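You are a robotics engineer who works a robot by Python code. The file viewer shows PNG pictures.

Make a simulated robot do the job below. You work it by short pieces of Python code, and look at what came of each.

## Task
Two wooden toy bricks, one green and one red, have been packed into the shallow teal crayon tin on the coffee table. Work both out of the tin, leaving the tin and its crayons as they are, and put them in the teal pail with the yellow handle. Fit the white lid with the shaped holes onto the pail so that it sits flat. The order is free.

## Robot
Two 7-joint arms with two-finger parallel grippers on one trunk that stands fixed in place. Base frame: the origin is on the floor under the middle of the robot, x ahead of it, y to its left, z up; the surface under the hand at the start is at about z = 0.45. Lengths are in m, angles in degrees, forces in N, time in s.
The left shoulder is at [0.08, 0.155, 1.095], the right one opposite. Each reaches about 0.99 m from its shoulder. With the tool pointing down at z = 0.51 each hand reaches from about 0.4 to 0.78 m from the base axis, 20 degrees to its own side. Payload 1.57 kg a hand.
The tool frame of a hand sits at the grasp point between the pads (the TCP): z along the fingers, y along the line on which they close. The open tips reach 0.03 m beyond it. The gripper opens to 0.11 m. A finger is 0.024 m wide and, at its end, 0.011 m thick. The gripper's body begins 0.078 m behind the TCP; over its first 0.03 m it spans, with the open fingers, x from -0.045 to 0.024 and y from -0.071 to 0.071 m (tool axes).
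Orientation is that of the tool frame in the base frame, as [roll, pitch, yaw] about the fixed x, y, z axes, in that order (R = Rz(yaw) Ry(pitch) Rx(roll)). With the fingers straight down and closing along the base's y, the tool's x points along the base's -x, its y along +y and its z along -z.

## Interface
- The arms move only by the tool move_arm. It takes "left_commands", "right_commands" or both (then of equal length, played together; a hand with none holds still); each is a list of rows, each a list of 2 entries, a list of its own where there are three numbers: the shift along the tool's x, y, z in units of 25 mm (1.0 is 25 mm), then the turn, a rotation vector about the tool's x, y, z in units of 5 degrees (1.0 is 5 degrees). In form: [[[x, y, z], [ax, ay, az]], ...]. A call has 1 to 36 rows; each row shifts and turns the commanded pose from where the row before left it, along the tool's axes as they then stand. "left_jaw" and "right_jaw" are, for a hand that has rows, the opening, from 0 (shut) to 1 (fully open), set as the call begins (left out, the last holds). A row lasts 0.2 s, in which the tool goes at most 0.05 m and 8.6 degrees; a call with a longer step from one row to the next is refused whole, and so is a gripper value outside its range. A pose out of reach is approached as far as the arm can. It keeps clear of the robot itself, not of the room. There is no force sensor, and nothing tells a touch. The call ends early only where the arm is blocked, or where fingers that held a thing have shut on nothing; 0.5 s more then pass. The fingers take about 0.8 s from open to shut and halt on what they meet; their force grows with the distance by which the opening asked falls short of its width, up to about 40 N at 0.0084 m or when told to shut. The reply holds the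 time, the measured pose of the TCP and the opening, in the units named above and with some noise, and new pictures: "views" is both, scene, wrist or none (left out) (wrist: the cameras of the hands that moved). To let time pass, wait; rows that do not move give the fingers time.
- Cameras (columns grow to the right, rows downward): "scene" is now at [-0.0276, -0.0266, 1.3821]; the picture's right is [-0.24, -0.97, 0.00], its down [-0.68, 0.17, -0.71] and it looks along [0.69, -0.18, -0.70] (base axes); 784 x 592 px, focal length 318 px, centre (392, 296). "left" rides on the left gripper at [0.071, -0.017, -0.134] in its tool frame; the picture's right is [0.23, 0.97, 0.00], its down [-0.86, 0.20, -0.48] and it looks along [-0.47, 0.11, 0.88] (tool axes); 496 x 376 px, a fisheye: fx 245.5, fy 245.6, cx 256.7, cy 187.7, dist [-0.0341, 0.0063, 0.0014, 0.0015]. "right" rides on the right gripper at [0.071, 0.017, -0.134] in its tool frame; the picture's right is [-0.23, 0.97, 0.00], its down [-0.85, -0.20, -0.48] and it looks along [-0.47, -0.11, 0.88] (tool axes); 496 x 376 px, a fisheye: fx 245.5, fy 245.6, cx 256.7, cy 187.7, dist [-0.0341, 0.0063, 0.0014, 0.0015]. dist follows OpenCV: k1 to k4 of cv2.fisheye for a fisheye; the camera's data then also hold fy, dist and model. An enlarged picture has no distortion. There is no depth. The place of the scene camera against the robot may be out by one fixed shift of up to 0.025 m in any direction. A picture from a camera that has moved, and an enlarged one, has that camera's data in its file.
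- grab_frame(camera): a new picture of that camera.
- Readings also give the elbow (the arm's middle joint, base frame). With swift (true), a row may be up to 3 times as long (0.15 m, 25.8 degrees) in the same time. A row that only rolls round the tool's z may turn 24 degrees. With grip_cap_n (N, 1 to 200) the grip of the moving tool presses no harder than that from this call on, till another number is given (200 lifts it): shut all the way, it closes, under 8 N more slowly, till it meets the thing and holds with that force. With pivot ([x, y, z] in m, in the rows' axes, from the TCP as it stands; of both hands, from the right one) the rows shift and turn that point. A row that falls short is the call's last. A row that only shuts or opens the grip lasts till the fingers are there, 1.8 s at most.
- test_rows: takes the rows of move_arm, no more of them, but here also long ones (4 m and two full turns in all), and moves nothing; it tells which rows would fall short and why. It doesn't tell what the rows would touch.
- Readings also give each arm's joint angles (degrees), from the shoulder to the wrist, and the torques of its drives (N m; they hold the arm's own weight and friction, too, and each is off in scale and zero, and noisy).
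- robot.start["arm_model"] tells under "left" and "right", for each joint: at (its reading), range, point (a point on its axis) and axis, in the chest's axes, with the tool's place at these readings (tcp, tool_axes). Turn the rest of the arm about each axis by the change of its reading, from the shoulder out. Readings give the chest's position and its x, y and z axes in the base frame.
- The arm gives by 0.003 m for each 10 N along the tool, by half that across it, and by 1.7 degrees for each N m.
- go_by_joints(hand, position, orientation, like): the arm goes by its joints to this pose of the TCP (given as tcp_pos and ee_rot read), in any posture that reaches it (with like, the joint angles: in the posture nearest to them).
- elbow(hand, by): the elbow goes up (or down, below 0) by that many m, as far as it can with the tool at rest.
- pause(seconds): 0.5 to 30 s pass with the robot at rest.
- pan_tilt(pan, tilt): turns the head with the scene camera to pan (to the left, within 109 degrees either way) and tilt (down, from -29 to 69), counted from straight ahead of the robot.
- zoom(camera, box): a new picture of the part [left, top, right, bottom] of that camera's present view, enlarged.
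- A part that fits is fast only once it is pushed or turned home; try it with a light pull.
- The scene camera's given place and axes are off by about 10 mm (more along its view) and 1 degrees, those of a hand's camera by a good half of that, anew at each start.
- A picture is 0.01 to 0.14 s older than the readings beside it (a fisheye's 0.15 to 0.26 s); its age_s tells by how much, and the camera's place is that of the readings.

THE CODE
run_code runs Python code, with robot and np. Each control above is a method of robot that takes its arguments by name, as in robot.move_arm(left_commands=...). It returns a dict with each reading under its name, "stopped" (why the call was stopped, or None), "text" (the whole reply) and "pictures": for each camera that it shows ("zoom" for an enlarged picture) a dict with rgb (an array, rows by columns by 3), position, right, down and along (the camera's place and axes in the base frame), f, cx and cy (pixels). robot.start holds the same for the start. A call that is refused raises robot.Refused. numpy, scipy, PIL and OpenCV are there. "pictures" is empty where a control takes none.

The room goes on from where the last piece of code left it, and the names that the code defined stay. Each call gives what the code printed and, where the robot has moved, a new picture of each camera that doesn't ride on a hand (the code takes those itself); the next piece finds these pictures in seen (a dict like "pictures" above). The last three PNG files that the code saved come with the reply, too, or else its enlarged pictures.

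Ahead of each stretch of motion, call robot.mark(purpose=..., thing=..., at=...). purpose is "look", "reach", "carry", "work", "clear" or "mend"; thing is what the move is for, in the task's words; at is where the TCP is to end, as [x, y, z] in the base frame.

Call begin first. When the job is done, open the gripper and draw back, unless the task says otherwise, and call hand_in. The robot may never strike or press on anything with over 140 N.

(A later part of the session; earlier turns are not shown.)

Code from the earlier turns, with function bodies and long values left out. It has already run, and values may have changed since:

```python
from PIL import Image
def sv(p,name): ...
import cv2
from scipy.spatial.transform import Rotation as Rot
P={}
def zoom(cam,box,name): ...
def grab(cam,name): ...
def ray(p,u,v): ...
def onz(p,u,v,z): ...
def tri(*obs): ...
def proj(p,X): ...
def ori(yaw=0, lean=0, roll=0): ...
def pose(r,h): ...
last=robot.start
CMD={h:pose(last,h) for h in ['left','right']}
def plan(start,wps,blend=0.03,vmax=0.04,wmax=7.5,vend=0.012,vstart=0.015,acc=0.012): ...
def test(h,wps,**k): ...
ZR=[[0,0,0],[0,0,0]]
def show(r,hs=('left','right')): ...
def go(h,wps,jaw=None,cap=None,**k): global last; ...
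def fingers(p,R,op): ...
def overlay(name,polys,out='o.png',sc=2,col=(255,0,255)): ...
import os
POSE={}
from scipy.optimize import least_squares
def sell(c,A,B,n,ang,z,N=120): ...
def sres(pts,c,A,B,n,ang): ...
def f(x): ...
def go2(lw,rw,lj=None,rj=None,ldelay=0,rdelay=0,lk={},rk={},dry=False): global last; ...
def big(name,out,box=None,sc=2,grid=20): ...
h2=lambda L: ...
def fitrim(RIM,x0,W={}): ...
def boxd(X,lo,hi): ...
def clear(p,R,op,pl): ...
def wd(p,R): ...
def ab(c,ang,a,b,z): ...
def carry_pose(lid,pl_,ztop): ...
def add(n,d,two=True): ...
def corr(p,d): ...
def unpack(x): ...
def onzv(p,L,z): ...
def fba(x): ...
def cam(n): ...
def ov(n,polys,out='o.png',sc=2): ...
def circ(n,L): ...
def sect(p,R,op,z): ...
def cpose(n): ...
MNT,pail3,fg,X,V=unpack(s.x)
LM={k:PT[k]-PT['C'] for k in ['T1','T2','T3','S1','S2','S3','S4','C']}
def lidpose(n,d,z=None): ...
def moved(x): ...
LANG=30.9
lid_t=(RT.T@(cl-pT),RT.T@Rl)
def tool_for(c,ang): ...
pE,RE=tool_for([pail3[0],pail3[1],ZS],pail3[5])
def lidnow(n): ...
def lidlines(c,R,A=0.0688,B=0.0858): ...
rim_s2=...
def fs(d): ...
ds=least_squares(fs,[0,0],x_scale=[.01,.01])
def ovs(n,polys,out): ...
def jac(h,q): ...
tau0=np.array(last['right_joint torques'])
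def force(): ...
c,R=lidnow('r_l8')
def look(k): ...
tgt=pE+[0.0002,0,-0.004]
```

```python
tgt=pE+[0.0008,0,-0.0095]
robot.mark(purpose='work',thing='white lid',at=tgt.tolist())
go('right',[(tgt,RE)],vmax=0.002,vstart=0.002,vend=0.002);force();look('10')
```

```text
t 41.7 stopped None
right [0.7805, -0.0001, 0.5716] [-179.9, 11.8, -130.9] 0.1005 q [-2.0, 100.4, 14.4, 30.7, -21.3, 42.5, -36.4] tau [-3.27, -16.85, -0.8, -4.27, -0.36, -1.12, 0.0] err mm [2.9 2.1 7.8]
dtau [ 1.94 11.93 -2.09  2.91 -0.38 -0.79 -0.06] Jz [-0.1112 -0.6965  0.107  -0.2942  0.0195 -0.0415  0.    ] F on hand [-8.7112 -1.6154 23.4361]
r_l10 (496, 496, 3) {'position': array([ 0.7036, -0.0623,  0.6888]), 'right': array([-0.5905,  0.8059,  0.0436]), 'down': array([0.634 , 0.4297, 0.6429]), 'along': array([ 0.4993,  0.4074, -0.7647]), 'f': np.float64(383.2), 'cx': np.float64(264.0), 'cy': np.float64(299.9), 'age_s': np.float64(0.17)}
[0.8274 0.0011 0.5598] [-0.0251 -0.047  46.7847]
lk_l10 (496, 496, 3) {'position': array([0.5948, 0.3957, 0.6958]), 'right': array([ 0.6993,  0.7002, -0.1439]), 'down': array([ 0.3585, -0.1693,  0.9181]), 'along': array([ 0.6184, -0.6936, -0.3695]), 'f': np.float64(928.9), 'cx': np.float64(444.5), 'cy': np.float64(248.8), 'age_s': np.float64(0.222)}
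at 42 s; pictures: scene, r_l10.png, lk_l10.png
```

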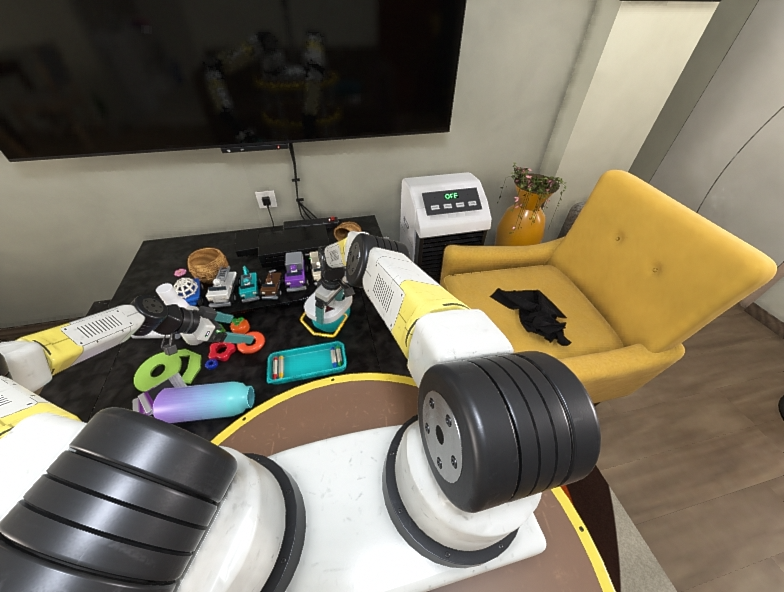

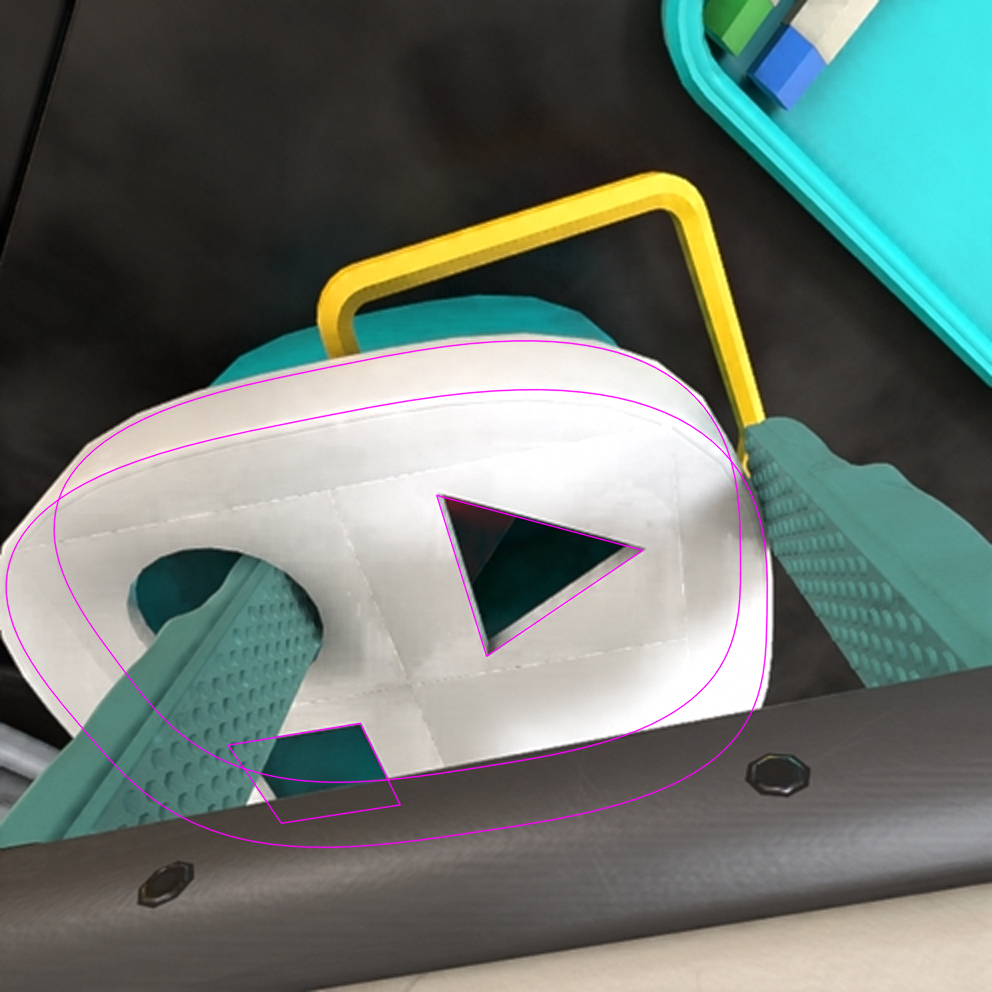

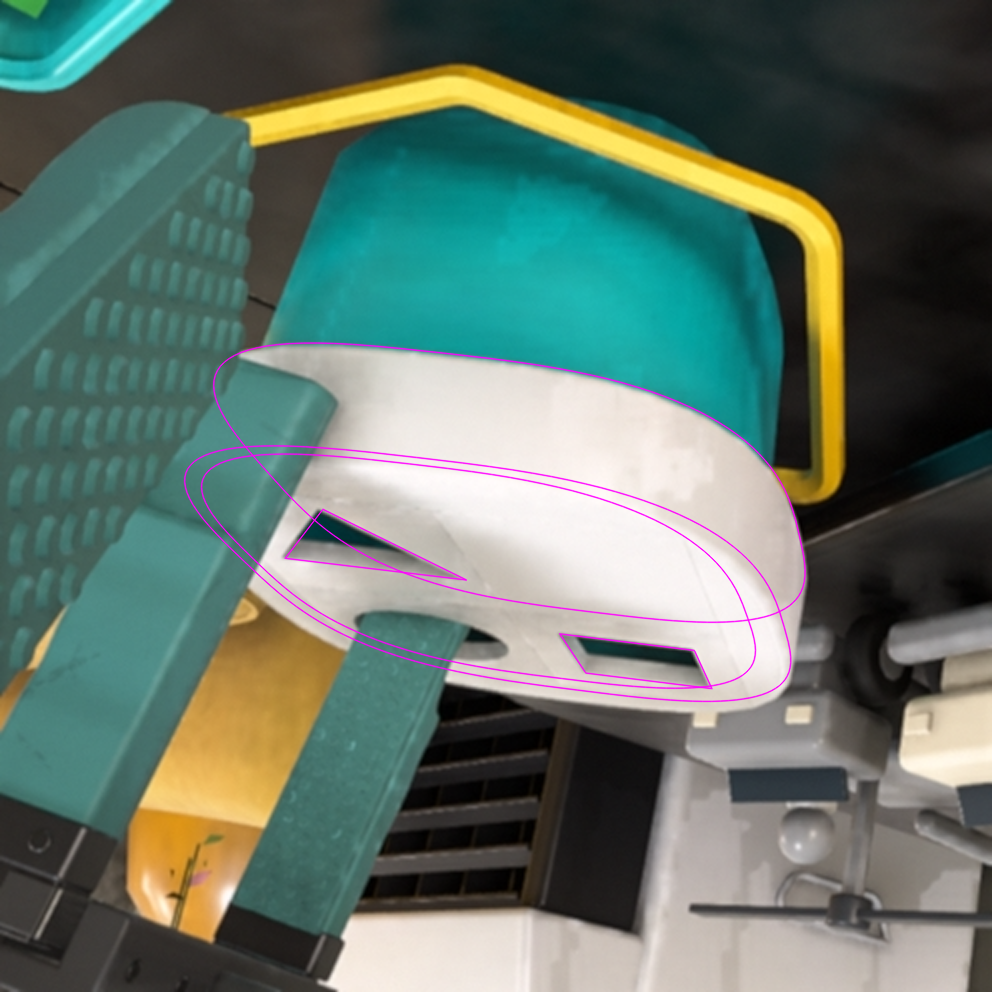

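```python
tgt=pE+[0.001,0,0.0035]
robot.mark(purpose='work',thing='white lid',at=tgt.tolist())
go('right',[(tgt,RE)],vmax=0.005,vstart=0.005,vend=0.003);force();look('11')
Image.fromarray((P['lk_l11']['rgb']//2+P['lk_l10']['rgb']//2)).resize((992,992)).save('o2.png')
```

```text
t 42.7 stopped None
right [0.7793, -0.0, 0.576] [-179.7, 11.6, -130.7] 0.1005 q [-1.9, 98.4, 13.7, 34.4, -21.6, 40.7, -35.3] tau [-4.93, -27.91, 1.34, -8.11, 0.14, -0.28, 0.01] err mm [ 1.5  2.2 -0.8]
dtau [ 0.28  0.87  0.05 -0.93  0.12  0.05 -0.05] Jz [-0.111  -0.6946  0.1125 -0.2918  0.0175 -0.0428  0.    ] F on hand [-2.6838 -0.4121  2.8845]
r_l11 (496, 496, 3) {'position': array([ 0.7019, -0.0611,  0.6926]), 'right': array([-0.5909,  0.8056,  0.0412]), 'down': array([0.6344, 0.4325, 0.6407]), 'along': array([ 0.4984,  0.4047, -0.7668]), 'f': np.float64(383.2), 'cx': np.float64(264.0), 'cy': np.float64(299.9), 'age_s': np.float64(0.186)}
[0.8255 0.0019 0.5632] [-0.1331  0.1498 46.8168]
lk_l11 (496, 496, 3) {'position': array([0.5951, 0.3957, 0.6955]), 'right': array([ 0.6991,  0.7003, -0.1441]), 'down': array([ 0.3588, -0.1693,  0.9179]), 'along': array([ 0.6183, -0.6935, -0.3697]), 'f': np.float64(928.9), 'cx': np.float64(444.5), 'cy': np.float64(248.8), 'age_s': np.float64(0.238)}
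at 43 s; pictures: scene, r_l11.png, lk_l11.png, o2.png
```

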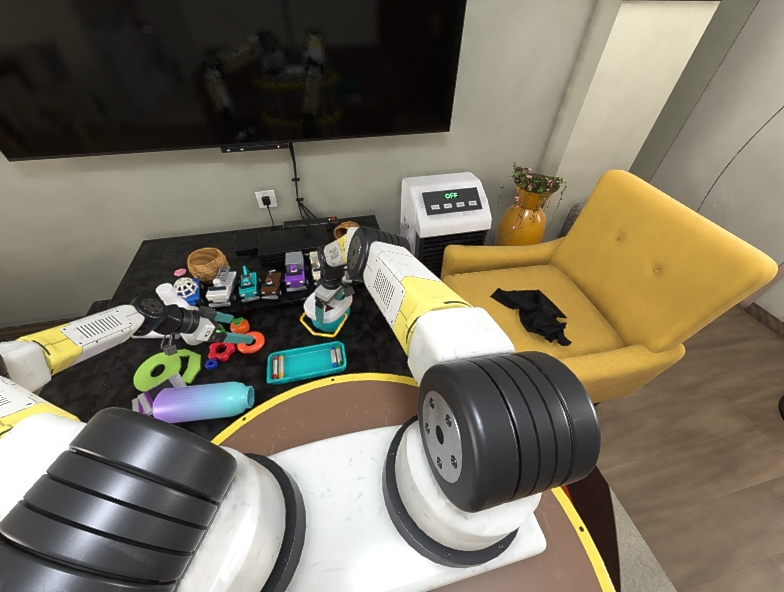

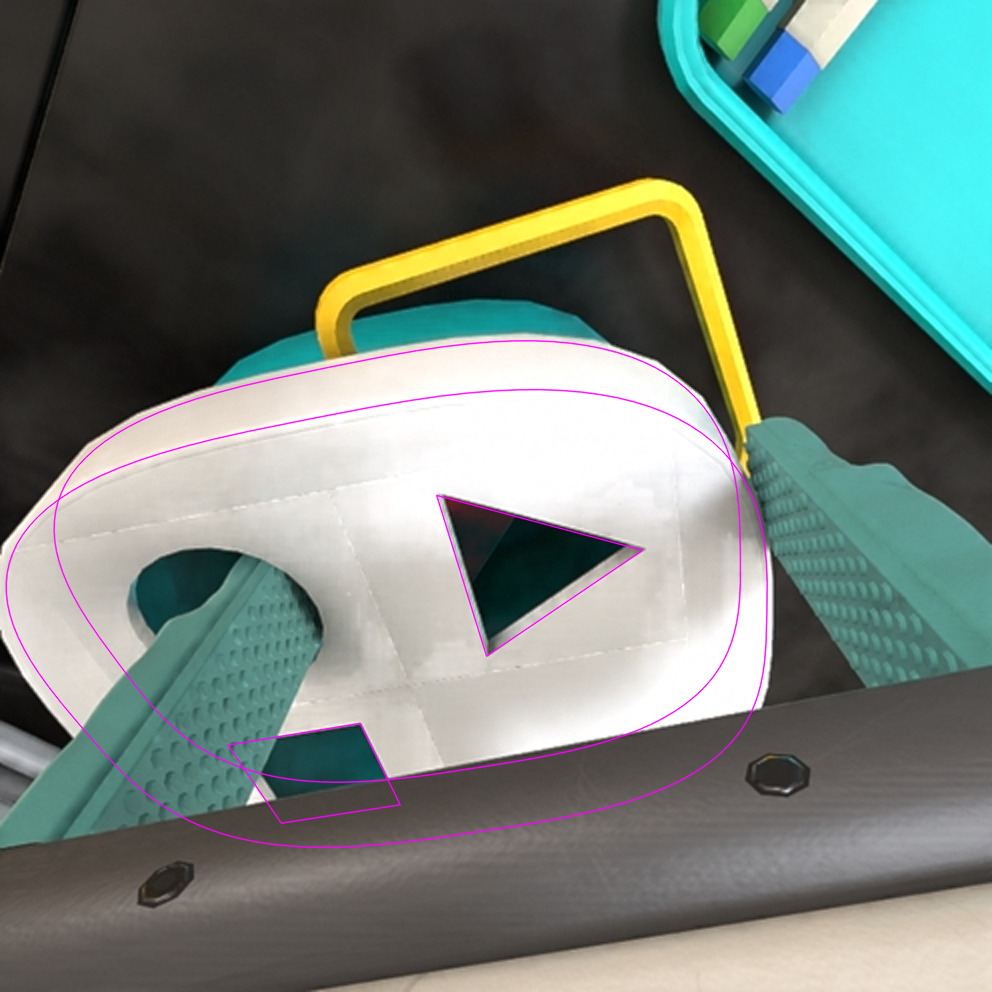

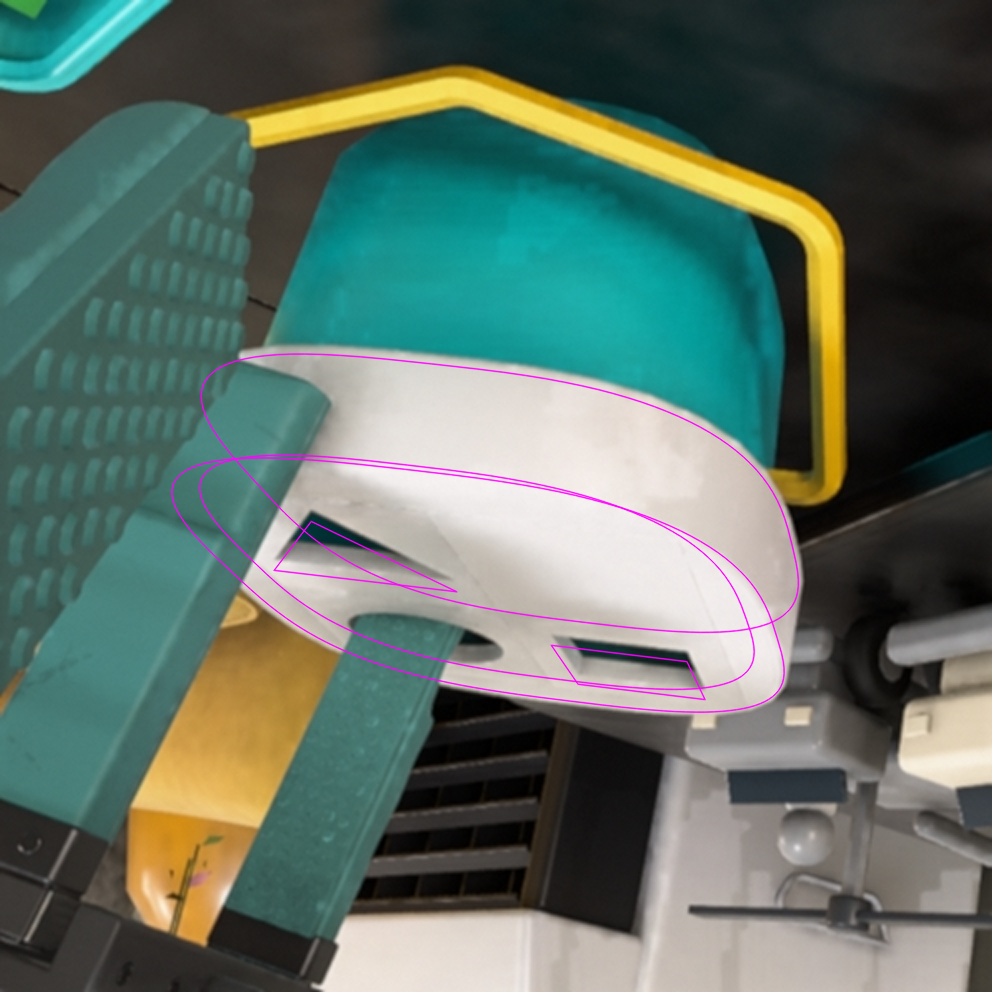

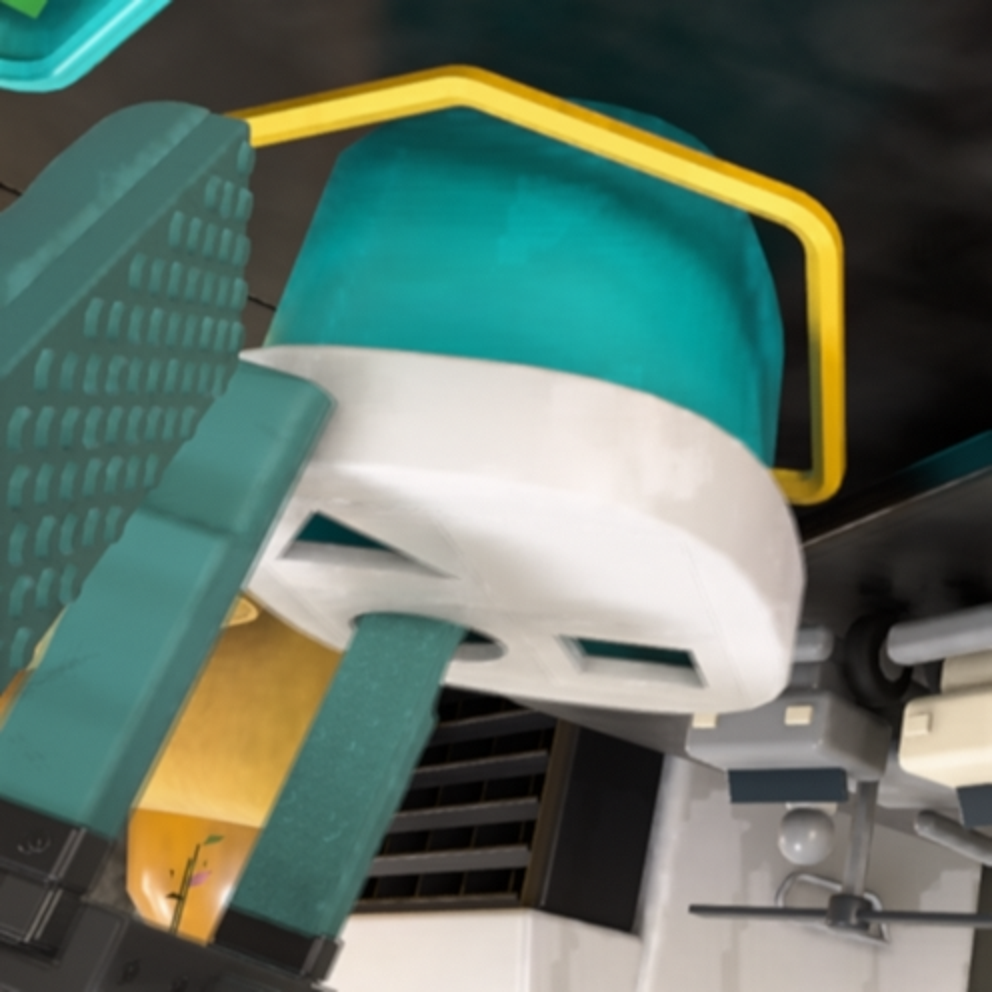

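```python
last=robot.pause(seconds=0.5);show(last,['right']);force();look('12')
Image.fromarray((P['lk_l12']['rgb']//2+P['lk_l10']['rgb']//2)).resize((992,992)).save('o2.png')
os.remove('r_l12.png')
```

```text
t 43.2 stopped None
right [0.7792, -0.0001, 0.5758] [-179.7, 11.6, -130.7] 0.1005 q [-1.9, 98.5, 13.7, 34.4, -21.6, 40.7, -35.3] tau [-4.82, -28.67, 1.14, -7.6, 0.1, -0.31, 0.0] err mm [ 1.4  2.1 -1. ]
dtau [ 0.39  0.11 -0.15 -0.42  0.08  0.02 -0.06] Jz [-0.1108 -0.6937  0.1125 -0.291   0.0176 -0.0424  0.    ] F on hand [-0.8987  0.2966  0.7694]
r_l12 (496, 496, 3) {'position': array([ 0.7018, -0.0612,  0.6924]), 'right': array([-0.5907,  0.8058,  0.0418]), 'down': array([0.6347, 0.4321, 0.6406]), 'along': array([ 0.4982,  0.4049, -0.7668]), 'f': np.float64(383.2), 'cx': np.float64(264.0), 'cy': np.float64(299.9), 'age_s': np.float64(0.162)}
[0.8254 0.0018 0.563 ] [-0.1005  0.1473 46.803 ]
lk_l12 (496, 496, 3) {'position': array([0.5951, 0.3957, 0.6956]), 'right': array([ 0.6992,  0.7002, -0.1442]), 'down': array([ 0.3588, -0.1693,  0.9179]), 'along': array([ 0.6182, -0.6936, -0.3697]), 'f': np.float64(928.9), 'cx': np.float64(444.5), 'cy': np.float64(248.8), 'age_s': np.float64(0.214)}
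at 43 s; pictures: scene, lk_l12.png, o2.png
```

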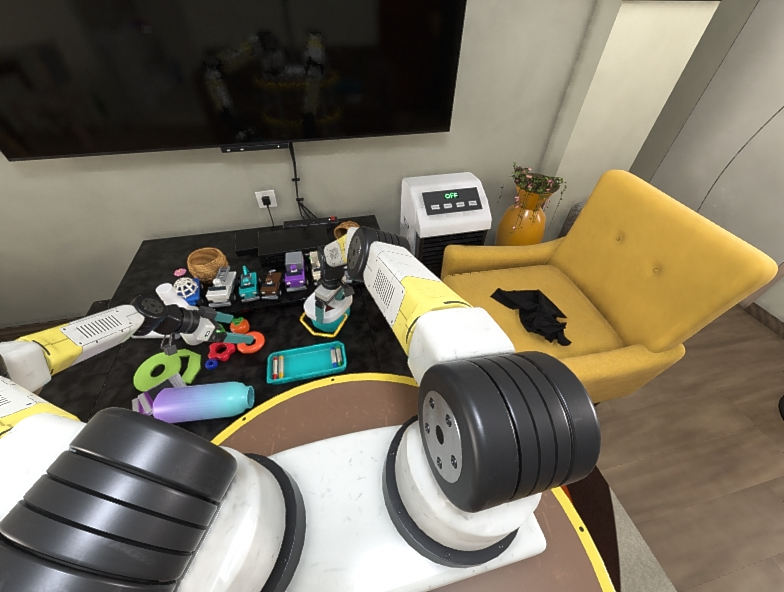

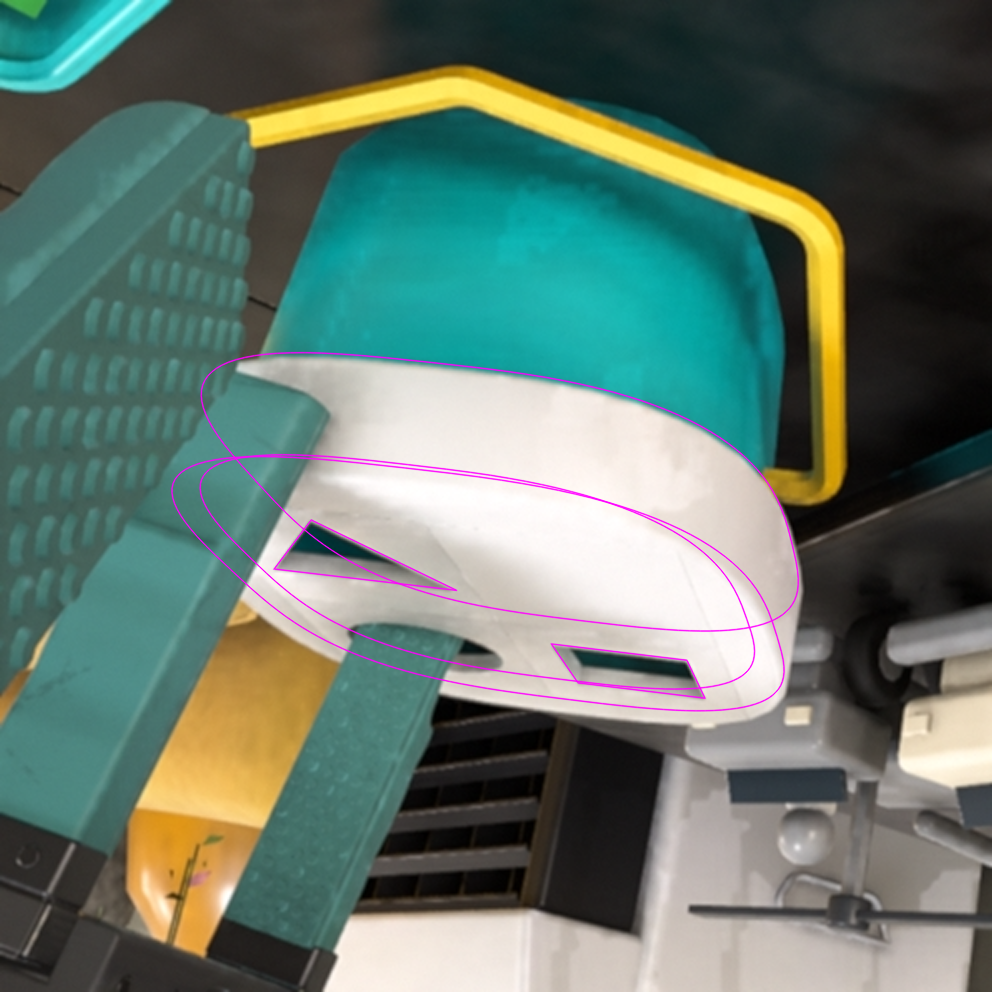

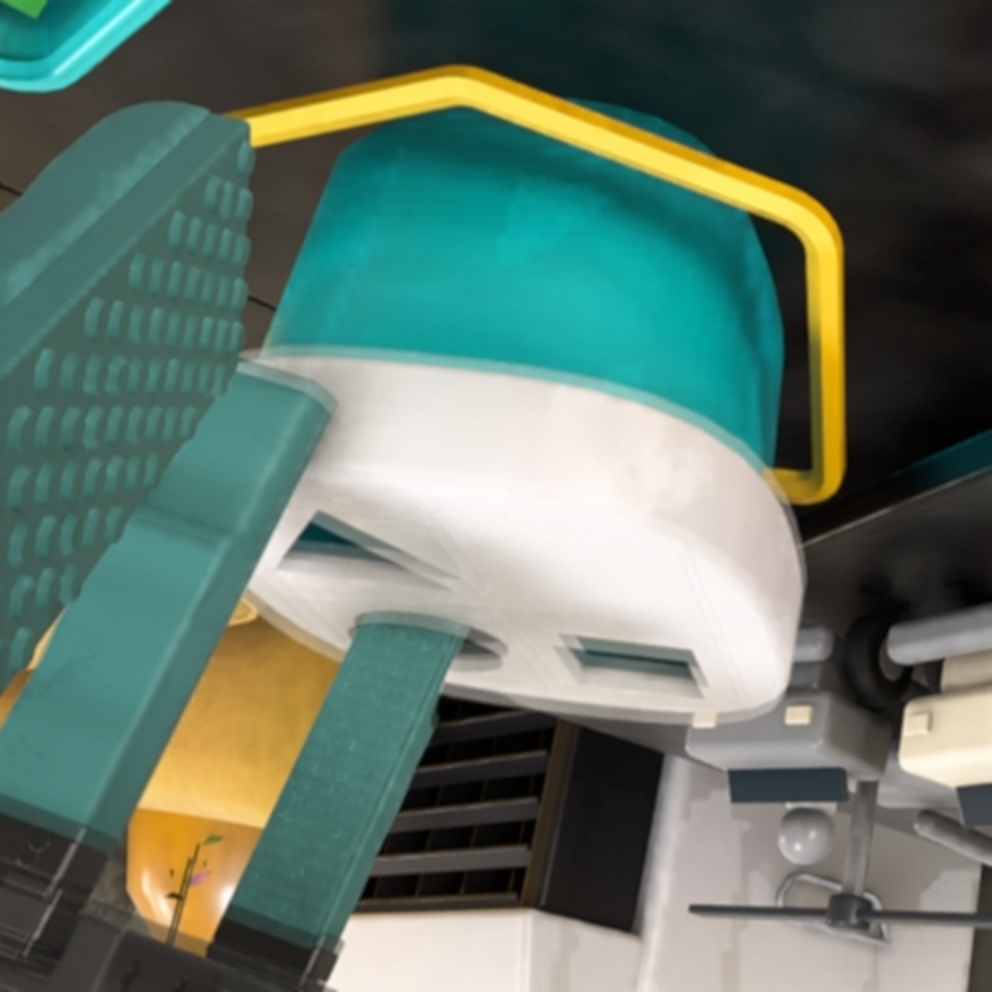

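```python
b=pE+[0.001,-0.0003,0]
tgt=b+[-0.006,-0.0018,-0.017]
w=[(b+[0,0,0.026],RE),(b+[0,0,-0.001],RE)]
r1,p1=plan(CMD['right'],w[:1],vmax=0.012,vstart=0.008,vend=0.006)
r2,p2=plan(p1[-1],w[1:],vmax=0.008,vstart=0.005,vend=0.005)
r3,p3=plan(p2[-1],[(tgt,RE)],vmax=0.004,vstart=0.004,vend=0.003)
rows=r1+r2+r3+[ZR]
t_=robot.test_rows(right_commands=rows)['text'];print(t_);assert 'every row' in t_
robot.mark(purpose='work',thing='white lid',at=pE.tolist())
last=robot.move_arm(right_commands=rows);CMD['right']=p3[-1] if not last['stopped'] else pose(last,'right')
show(last,['right']);force();look('13')
```

```text
every row is in reach
t 46.2 stopped None
right [0.7787, -0.0006, 0.5718] [-179.7, 12.3, -130.8] 0.1005 q [-1.6, 99.3, 14.1, 33.4, -21.1, 40.4, -36.2] tau [0.84, -6.21, -3.31, 0.05, -1.11, 0.45, 0.07] err mm [ 6.9  3.7 15.5]
dtau [ 6.05 22.57 -4.6   7.23 -1.13  0.78  0.01] Jz [-0.111  -0.6944  0.1142 -0.2915  0.0194 -0.044   0.    ] F on hand [-6.4171  1.86   37.3754]
r_l13 (496, 496, 3) {'position': array([ 0.7019, -0.0642,  0.6889]), 'right': array([-0.5909,  0.8056,  0.0441]), 'down': array([0.6288, 0.4256, 0.6508]), 'along': array([ 0.5055,  0.4122, -0.7579]), 'f': np.float64(383.2), 'cx': np.float64(264.0), 'cy': np.float64(299.9), 'age_s': np.float64(0.16)}
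[0.8267 0.     0.5613] [-0.1108 -0.6341 46.7854]
lk_l13 (496, 496, 3) {'position': array([0.5948, 0.3957, 0.6958]), 'right': array([ 0.6992,  0.7003, -0.1439]), 'down': array([ 0.3585, -0.1693,  0.9181]), 'along': array([ 0.6184, -0.6936, -0.3695]), 'f': np.float64(928.9), 'cx': np.float64(444.5), 'cy': np.float64(248.8), 'age_s': np.float64(0.212)}
at 46 s; pictures: scene, r_l13.png, lk_l13.png
```

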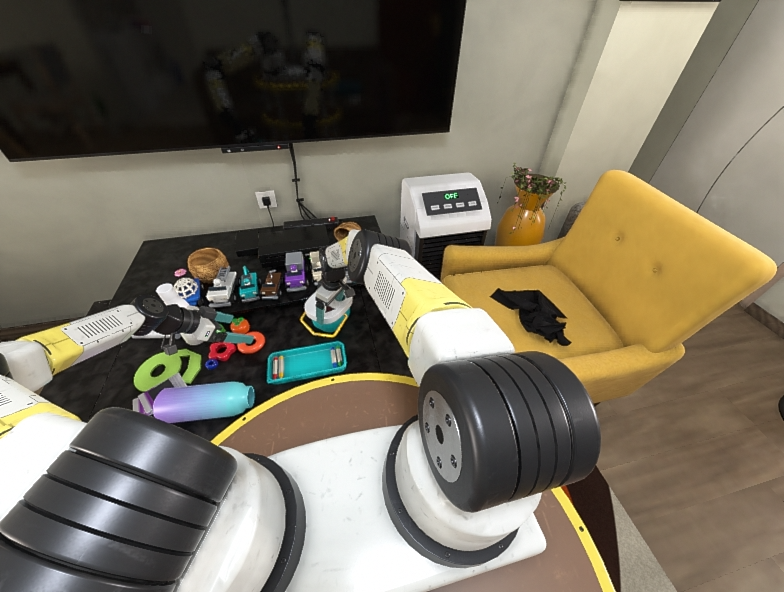

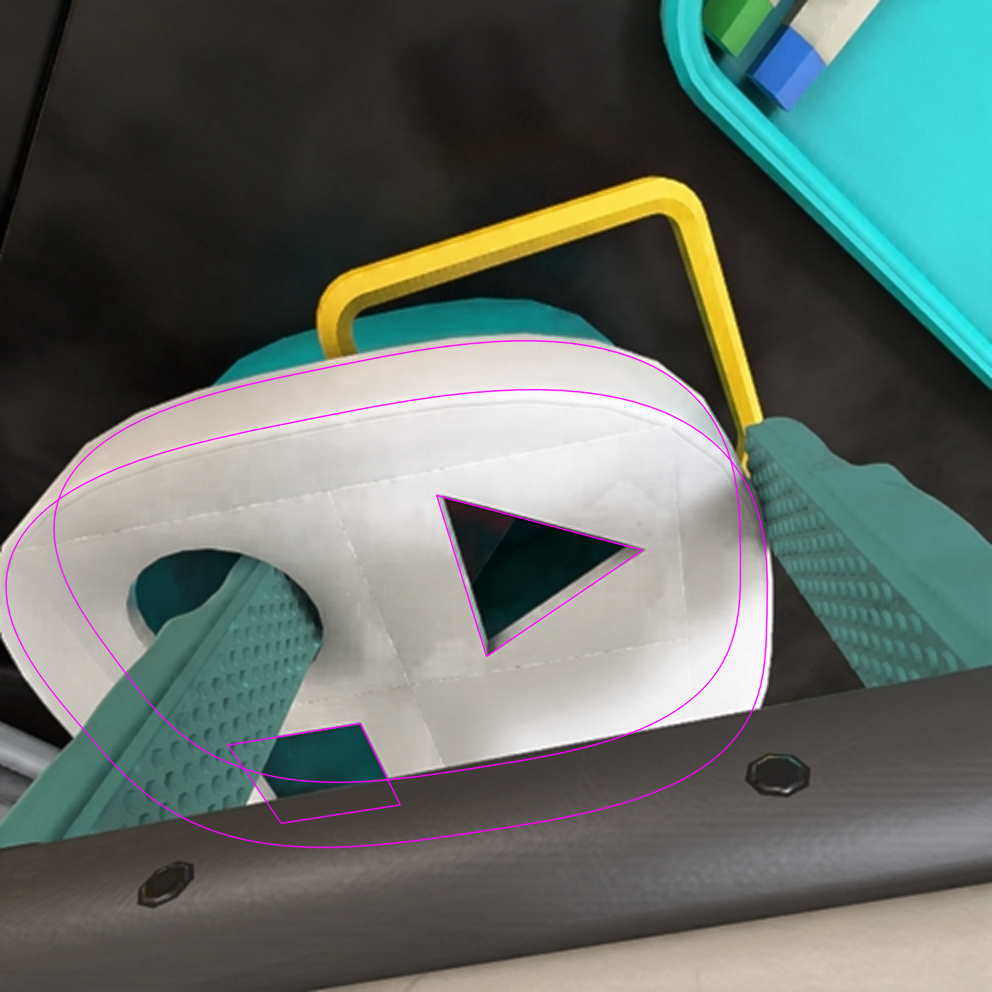

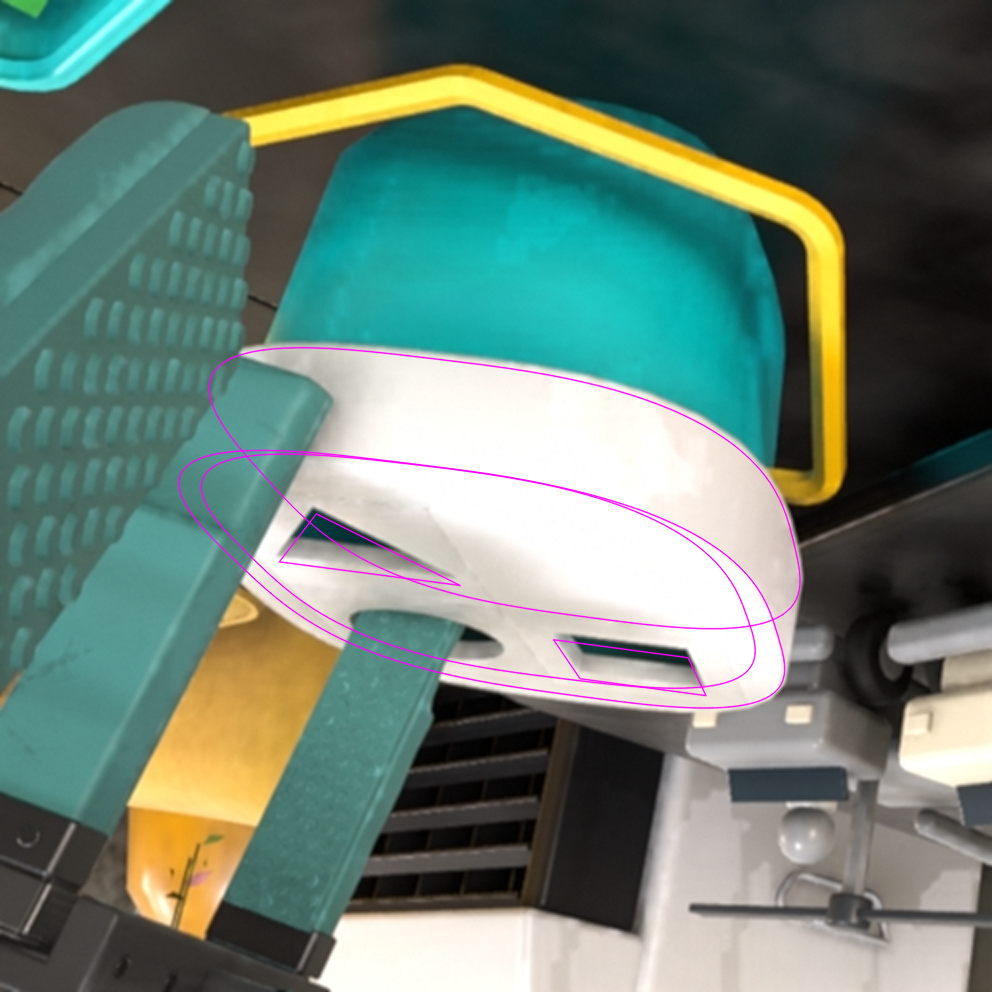

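```python
tgt=b+[0,0,0.003]
rows,ps=plan(CMD['right'],[(b+[0,0,-0.001],RE),(tgt,RE)],blend=0.001,vmax=0.007,vstart=0.006,vend=0.003)
robot.mark(purpose='work',thing='white lid',at=tgt.tolist())
last=robot.move_arm(right_commands=rows+[ZR]);CMD['right']=ps[-1] if not last['stopped'] else pose(last,'right')
show(last,['right']);force();look('14')
Image.fromarray((P['lk_l14']['rgb']//2+P['lk_l13']['rgb']//2)).resize((992,992)).save('o2.png')
os.remove('r_l14.png');os.remove('lk_l14.png')
```

```text
t 47.4 stopped None
right [0.7779, -0.0018, 0.575] [-179.7, 11.6, -130.8] 0.1005 q [-2.0, 98.7, 13.5, 34.0, -21.2, 40.8, -35.5] tau [-4.81, -29.03, 0.8, -7.48, 0.06, -0.29, 0.02] err mm [ 0.1  0.7 -1.3]
dtau [ 0.4  -0.25 -0.49 -0.3   0.04  0.04 -0.04] Jz [-0.1109 -0.6944  0.111  -0.2924  0.0178 -0.0424  0.    ] F on hand [-0.2292  0.7246 -0.1115]
r_l14 (496, 496, 3) {'position': array([ 0.7021, -0.063 ,  0.6904]), 'right': array([-0.5918,  0.805 ,  0.041 ]), 'down': array([0.6335, 0.4332, 0.6412]), 'along': array([ 0.4985,  0.4054, -0.7662]), 'f': np.float64(383.2), 'cx': np.float64(264.0), 'cy': np.float64(299.9), 'age_s': np.float64(0.182)}
[0.8258 0.0001 0.5612] [-0.1548  0.1133 46.8803]
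lk_l14 (496, 496, 3) {'position': array([0.5951, 0.3958, 0.6955]), 'right': array([ 0.6991,  0.7004, -0.1442]), 'down': array([ 0.3589, -0.1693,  0.9179]), 'along': array([ 0.6184, -0.6935, -0.3697]), 'f': np.float64(928.9), 'cx': np.float64(444.5), 'cy': np.float64(248.8), 'age_s': np.float64(0.234)}
at 47 s; pictures: scene, o2.png
```

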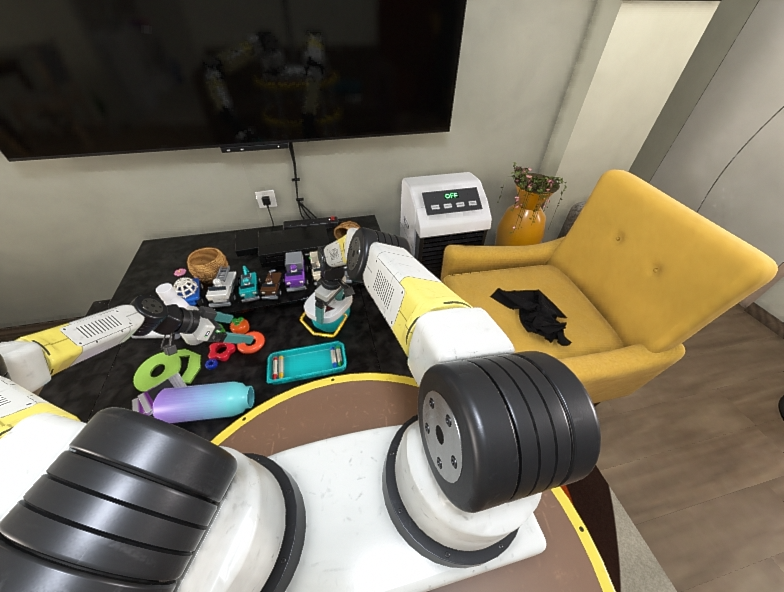

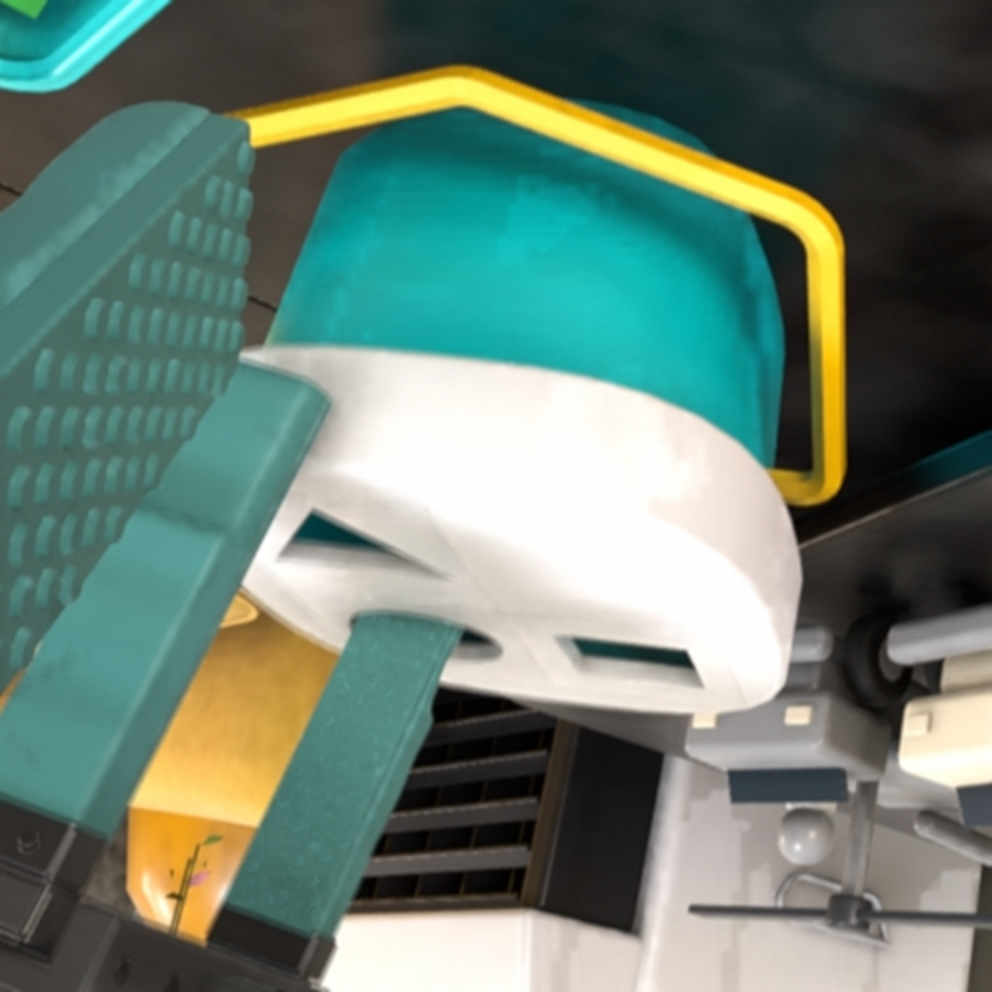

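```python
last=robot.pause(seconds=0.5);show(last,['right']);force();look('15')
Image.fromarray((P['lk_l15']['rgb']//2+P['lk_l13']['rgb']//2)).resize((992,992)).save('o2.png')
os.remove('r_l15.png');os.remove('lk_l15.png')
def shift(a,b_,box):
    A=cv2.cvtColor(P[a]['rgb'],cv2.COLOR_RGB2GRAY).astype(np.float32)[box[1]:box[3],box[0]:box[2]];B=cv2.cvtColor(P[b_]['rgb'],cv2.COLOR_RGB2GRAY).astype(np.float32)[box[1]:box[3],box[0]:box[2]]
    return cv2.findTransformECC(A,B,np.eye(2,3,dtype=np.float32),cv2.MOTION_TRANSLATION)[1][:,2]
for n in ['lk_l12','lk_l14','lk_l15']:
    print(n,'handle',shift('lk_l13',n,(370,70,440,140)),shift('lk_l13',n,(190,20,270,70)),'lid',shift('lk_l13',n,(270,305,365,348)),'px (0.5 mm each)')
```

```text
t 47.9 stopped None
right [0.7779, -0.0018, 0.5751] [-179.7, 11.6, -130.8] 0.1005 q [-2.0, 98.7, 13.6, 34.1, -21.2, 40.8, -35.5] tau [-4.83, -29.02, 1.29, -7.54, 0.1, -0.3, 0.0] err mm [ 0.1  0.7 -1.2]
dtau [ 0.38 -0.24  0.   -0.36  0.08  0.03 -0.06] Jz [-0.1107 -0.6936  0.112  -0.2914  0.0181 -0.0421  0.    ] F on hand [-0.375   0.3792 -0.0873]
r_l15 (496, 496, 3) {'position': array([ 0.7022, -0.0632,  0.6905]), 'right': array([-0.5918,  0.805 ,  0.0413]), 'down': array([0.6335, 0.4328, 0.6415]), 'along': array([ 0.4985,  0.4057, -0.766 ]), 'f': np.float64(383.2), 'cx': np.float64(264.0), 'cy': np.float64(299.9), 'age_s': np.float64(0.159)}
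[ 0.8259 -0.      0.5613] [-0.1388  0.0915 46.8774]
lk_l15 (496, 496, 3) {'position': array([0.595 , 0.3958, 0.6956]), 'right': array([ 0.6991,  0.7003, -0.1441]), 'down': array([ 0.3588, -0.1693,  0.9179]), 'along': array([ 0.6184, -0.6935, -0.3697]), 'f': np.float64(928.9), 'cx': np.float64(444.5), 'cy': np.float64(248.8), 'age_s': np.float64(0.21)}
lk_l12 handle [-0.1797  0.2556] [-0.3724  0.6421] lid [-0.2817  6.3599] px (0.5 mm each)
lk_l14 handle [-0.1581  0.8358] [-0.4105  1.1677] lid [-0.1101  1.4128] px (0.5 mm each)
lk_l15 handle [-0.2559  0.5791] [-0.2892  0.9998] lid [-0.0135  3.8217] px (0.5 mm each)
at 48 s; pictures: scene, o2.png
```

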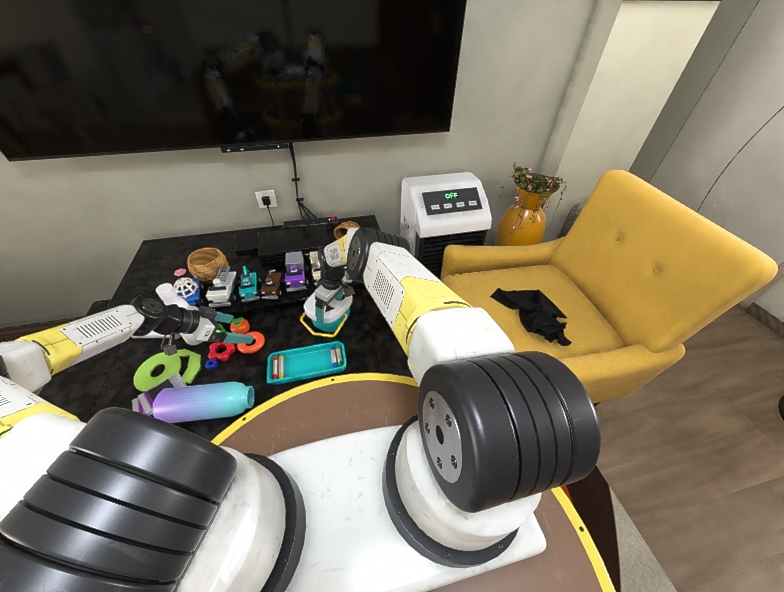

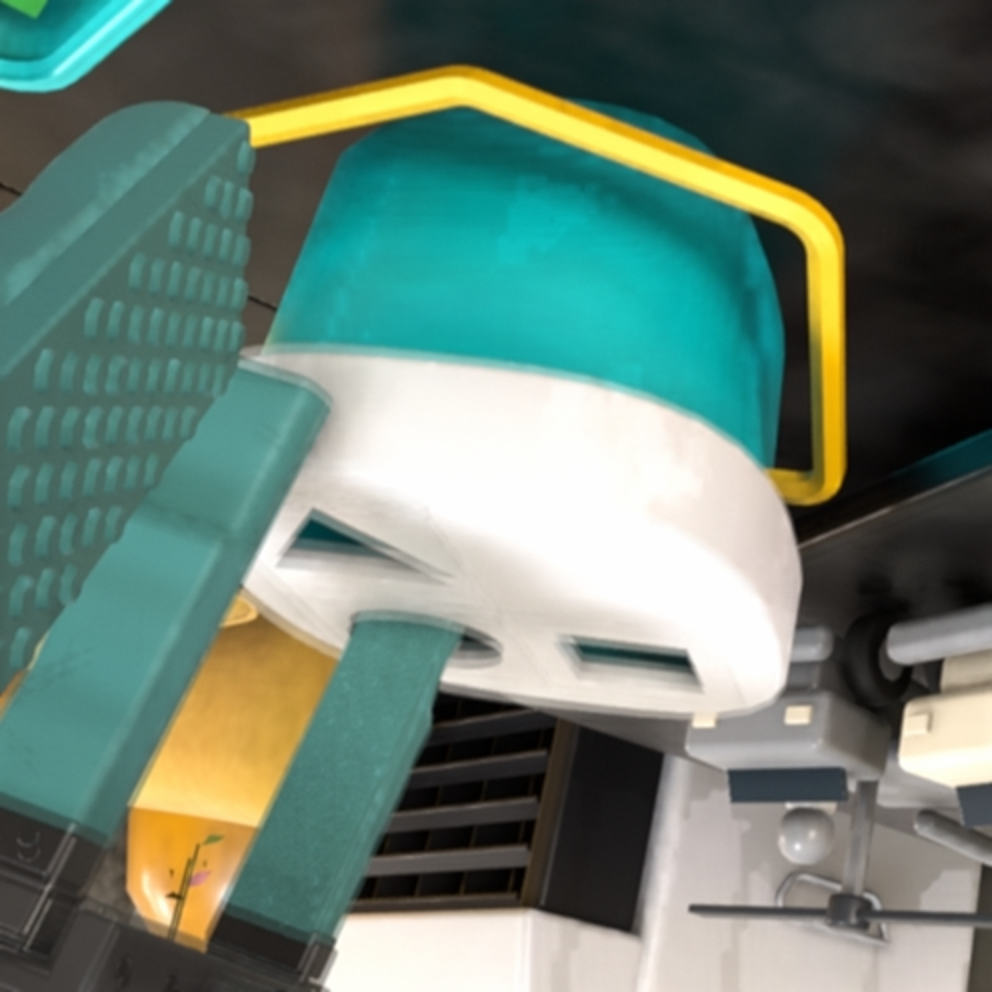

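```python
tgt=b+[0,0,-0.001]
robot.mark(purpose='work',thing='white lid',at=tgt.tolist())
go('right',[(tgt,RE)],vmax=0.003,vstart=0.003,vend=0.002);force()
end=np.array([0.72,-0.075,0.68])
robot.mark(purpose='clear',thing='white lid',at=end.tolist())
go('right',[],jaw=0.11)
assert last['right_opening']>0.108
go('right',[(tgt-0.06*RE[:,2],RE),(end,RE)],blend=0.025,vstart=0.008,acc=0.009)
zoom('right',[130,110,370,270],'r_end');big('r_end','r_end.png')
zoom('left',[150,130,270,245],'lk_end');big('lk_end','lk_end.png')
print('handle',shift('lk_l13','lk_end',(370,70,440,140)),'lid',shift('lk_l13','lk_end',(270,305,365,348)),shift('lk_l13','lk_end',(140,250,230,292)))
zoom('scene',[240,260,420,400],'s_end')
```

```text
t 48.5 stopped None
right [0.7791, -0.0008, 0.5717] [-180.0, 12.1, -130.6] 0.1005 q [-1.8, 99.1, 13.9, 33.5, -21.1, 40.6, -36.1] tau [-4.4, -26.06, 0.88, -7.24, 0.07, -0.31, 0.05] err mm [ 1.3  1.7 -0.6]
dtau [ 0.81  2.72 -0.41 -0.06  0.05  0.02 -0.01] Jz [-0.111  -0.695   0.1129 -0.2923  0.0189 -0.0436  0.    ] F on hand [-2.8869 -0.1605  5.8232]
t 49.3 stopped None
right [0.7786, -0.0014, 0.5713] [-179.7, 11.6, -130.7] 0.1103 q [-2.1, 99.6, 13.6, 32.7, -21.2, 41.2, -35.8] tau [-5.36, -28.32, 0.88, -7.7, 0.01, -0.16, 0.09] err mm [ 0.8  1.1 -1. ]
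t 51.3 stopped None
right [0.7201, -0.074, 0.6776] [-179.7, 11.5, -130.7] 0.1103 q [4.6, 72.2, 10.0, 75.8, -22.8, 25.9, -32.1] tau [-4.18, -26.7, 2.27, -6.4, 0.13, -0.18, 0.04] err mm [ 0.1  1.  -2.4]
r_end (496, 496, 3) {'position': array([ 0.6442, -0.1353,  0.7954]), 'right': array([-0.5921,  0.805 ,  0.0386]), 'down': array([0.6313, 0.4335, 0.6431]), 'along': array([ 0.501 ,  0.4052, -0.7649]), 'f': np.float64(439.3), 'cx': np.float64(264.6), 'cy': np.float64(242.5), 'age_s': np.float64(0.179)}
lk_end (496, 496, 3) {'position': array([0.5951, 0.3956, 0.6955]), 'right': array([ 0.6992,  0.7002, -0.1444]), 'down': array([ 0.3589, -0.1691,  0.9179]), 'along': array([ 0.6182, -0.6937, -0.3696]), 'f': np.float64(928.9), 'cx': np.float64(444.5), 'cy': np.float64(248.8), 'age_s': np.float64(0.231)}
handle [0.5663 0.2835] lid [2.0192 0.7403] [1.6523 1.5706]
s_end (592, 784, 3) {'position': array([-0.0273, -0.0257,  1.3821]), 'right': array([-0.2446, -0.9696,  0.0019]), 'down': array([-0.6798,  0.17  , -0.7134]), 'along': array([ 0.6914, -0.1758, -0.7008]), 'f': np.float64(1345.9), 'cx': np.float64(654.2), 'cy': np.float64(152.2), 'age_s': np.float64(0.032)}
at 51 s; pictures: scene, r_end.png, lk_end.png, s_end.png
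```

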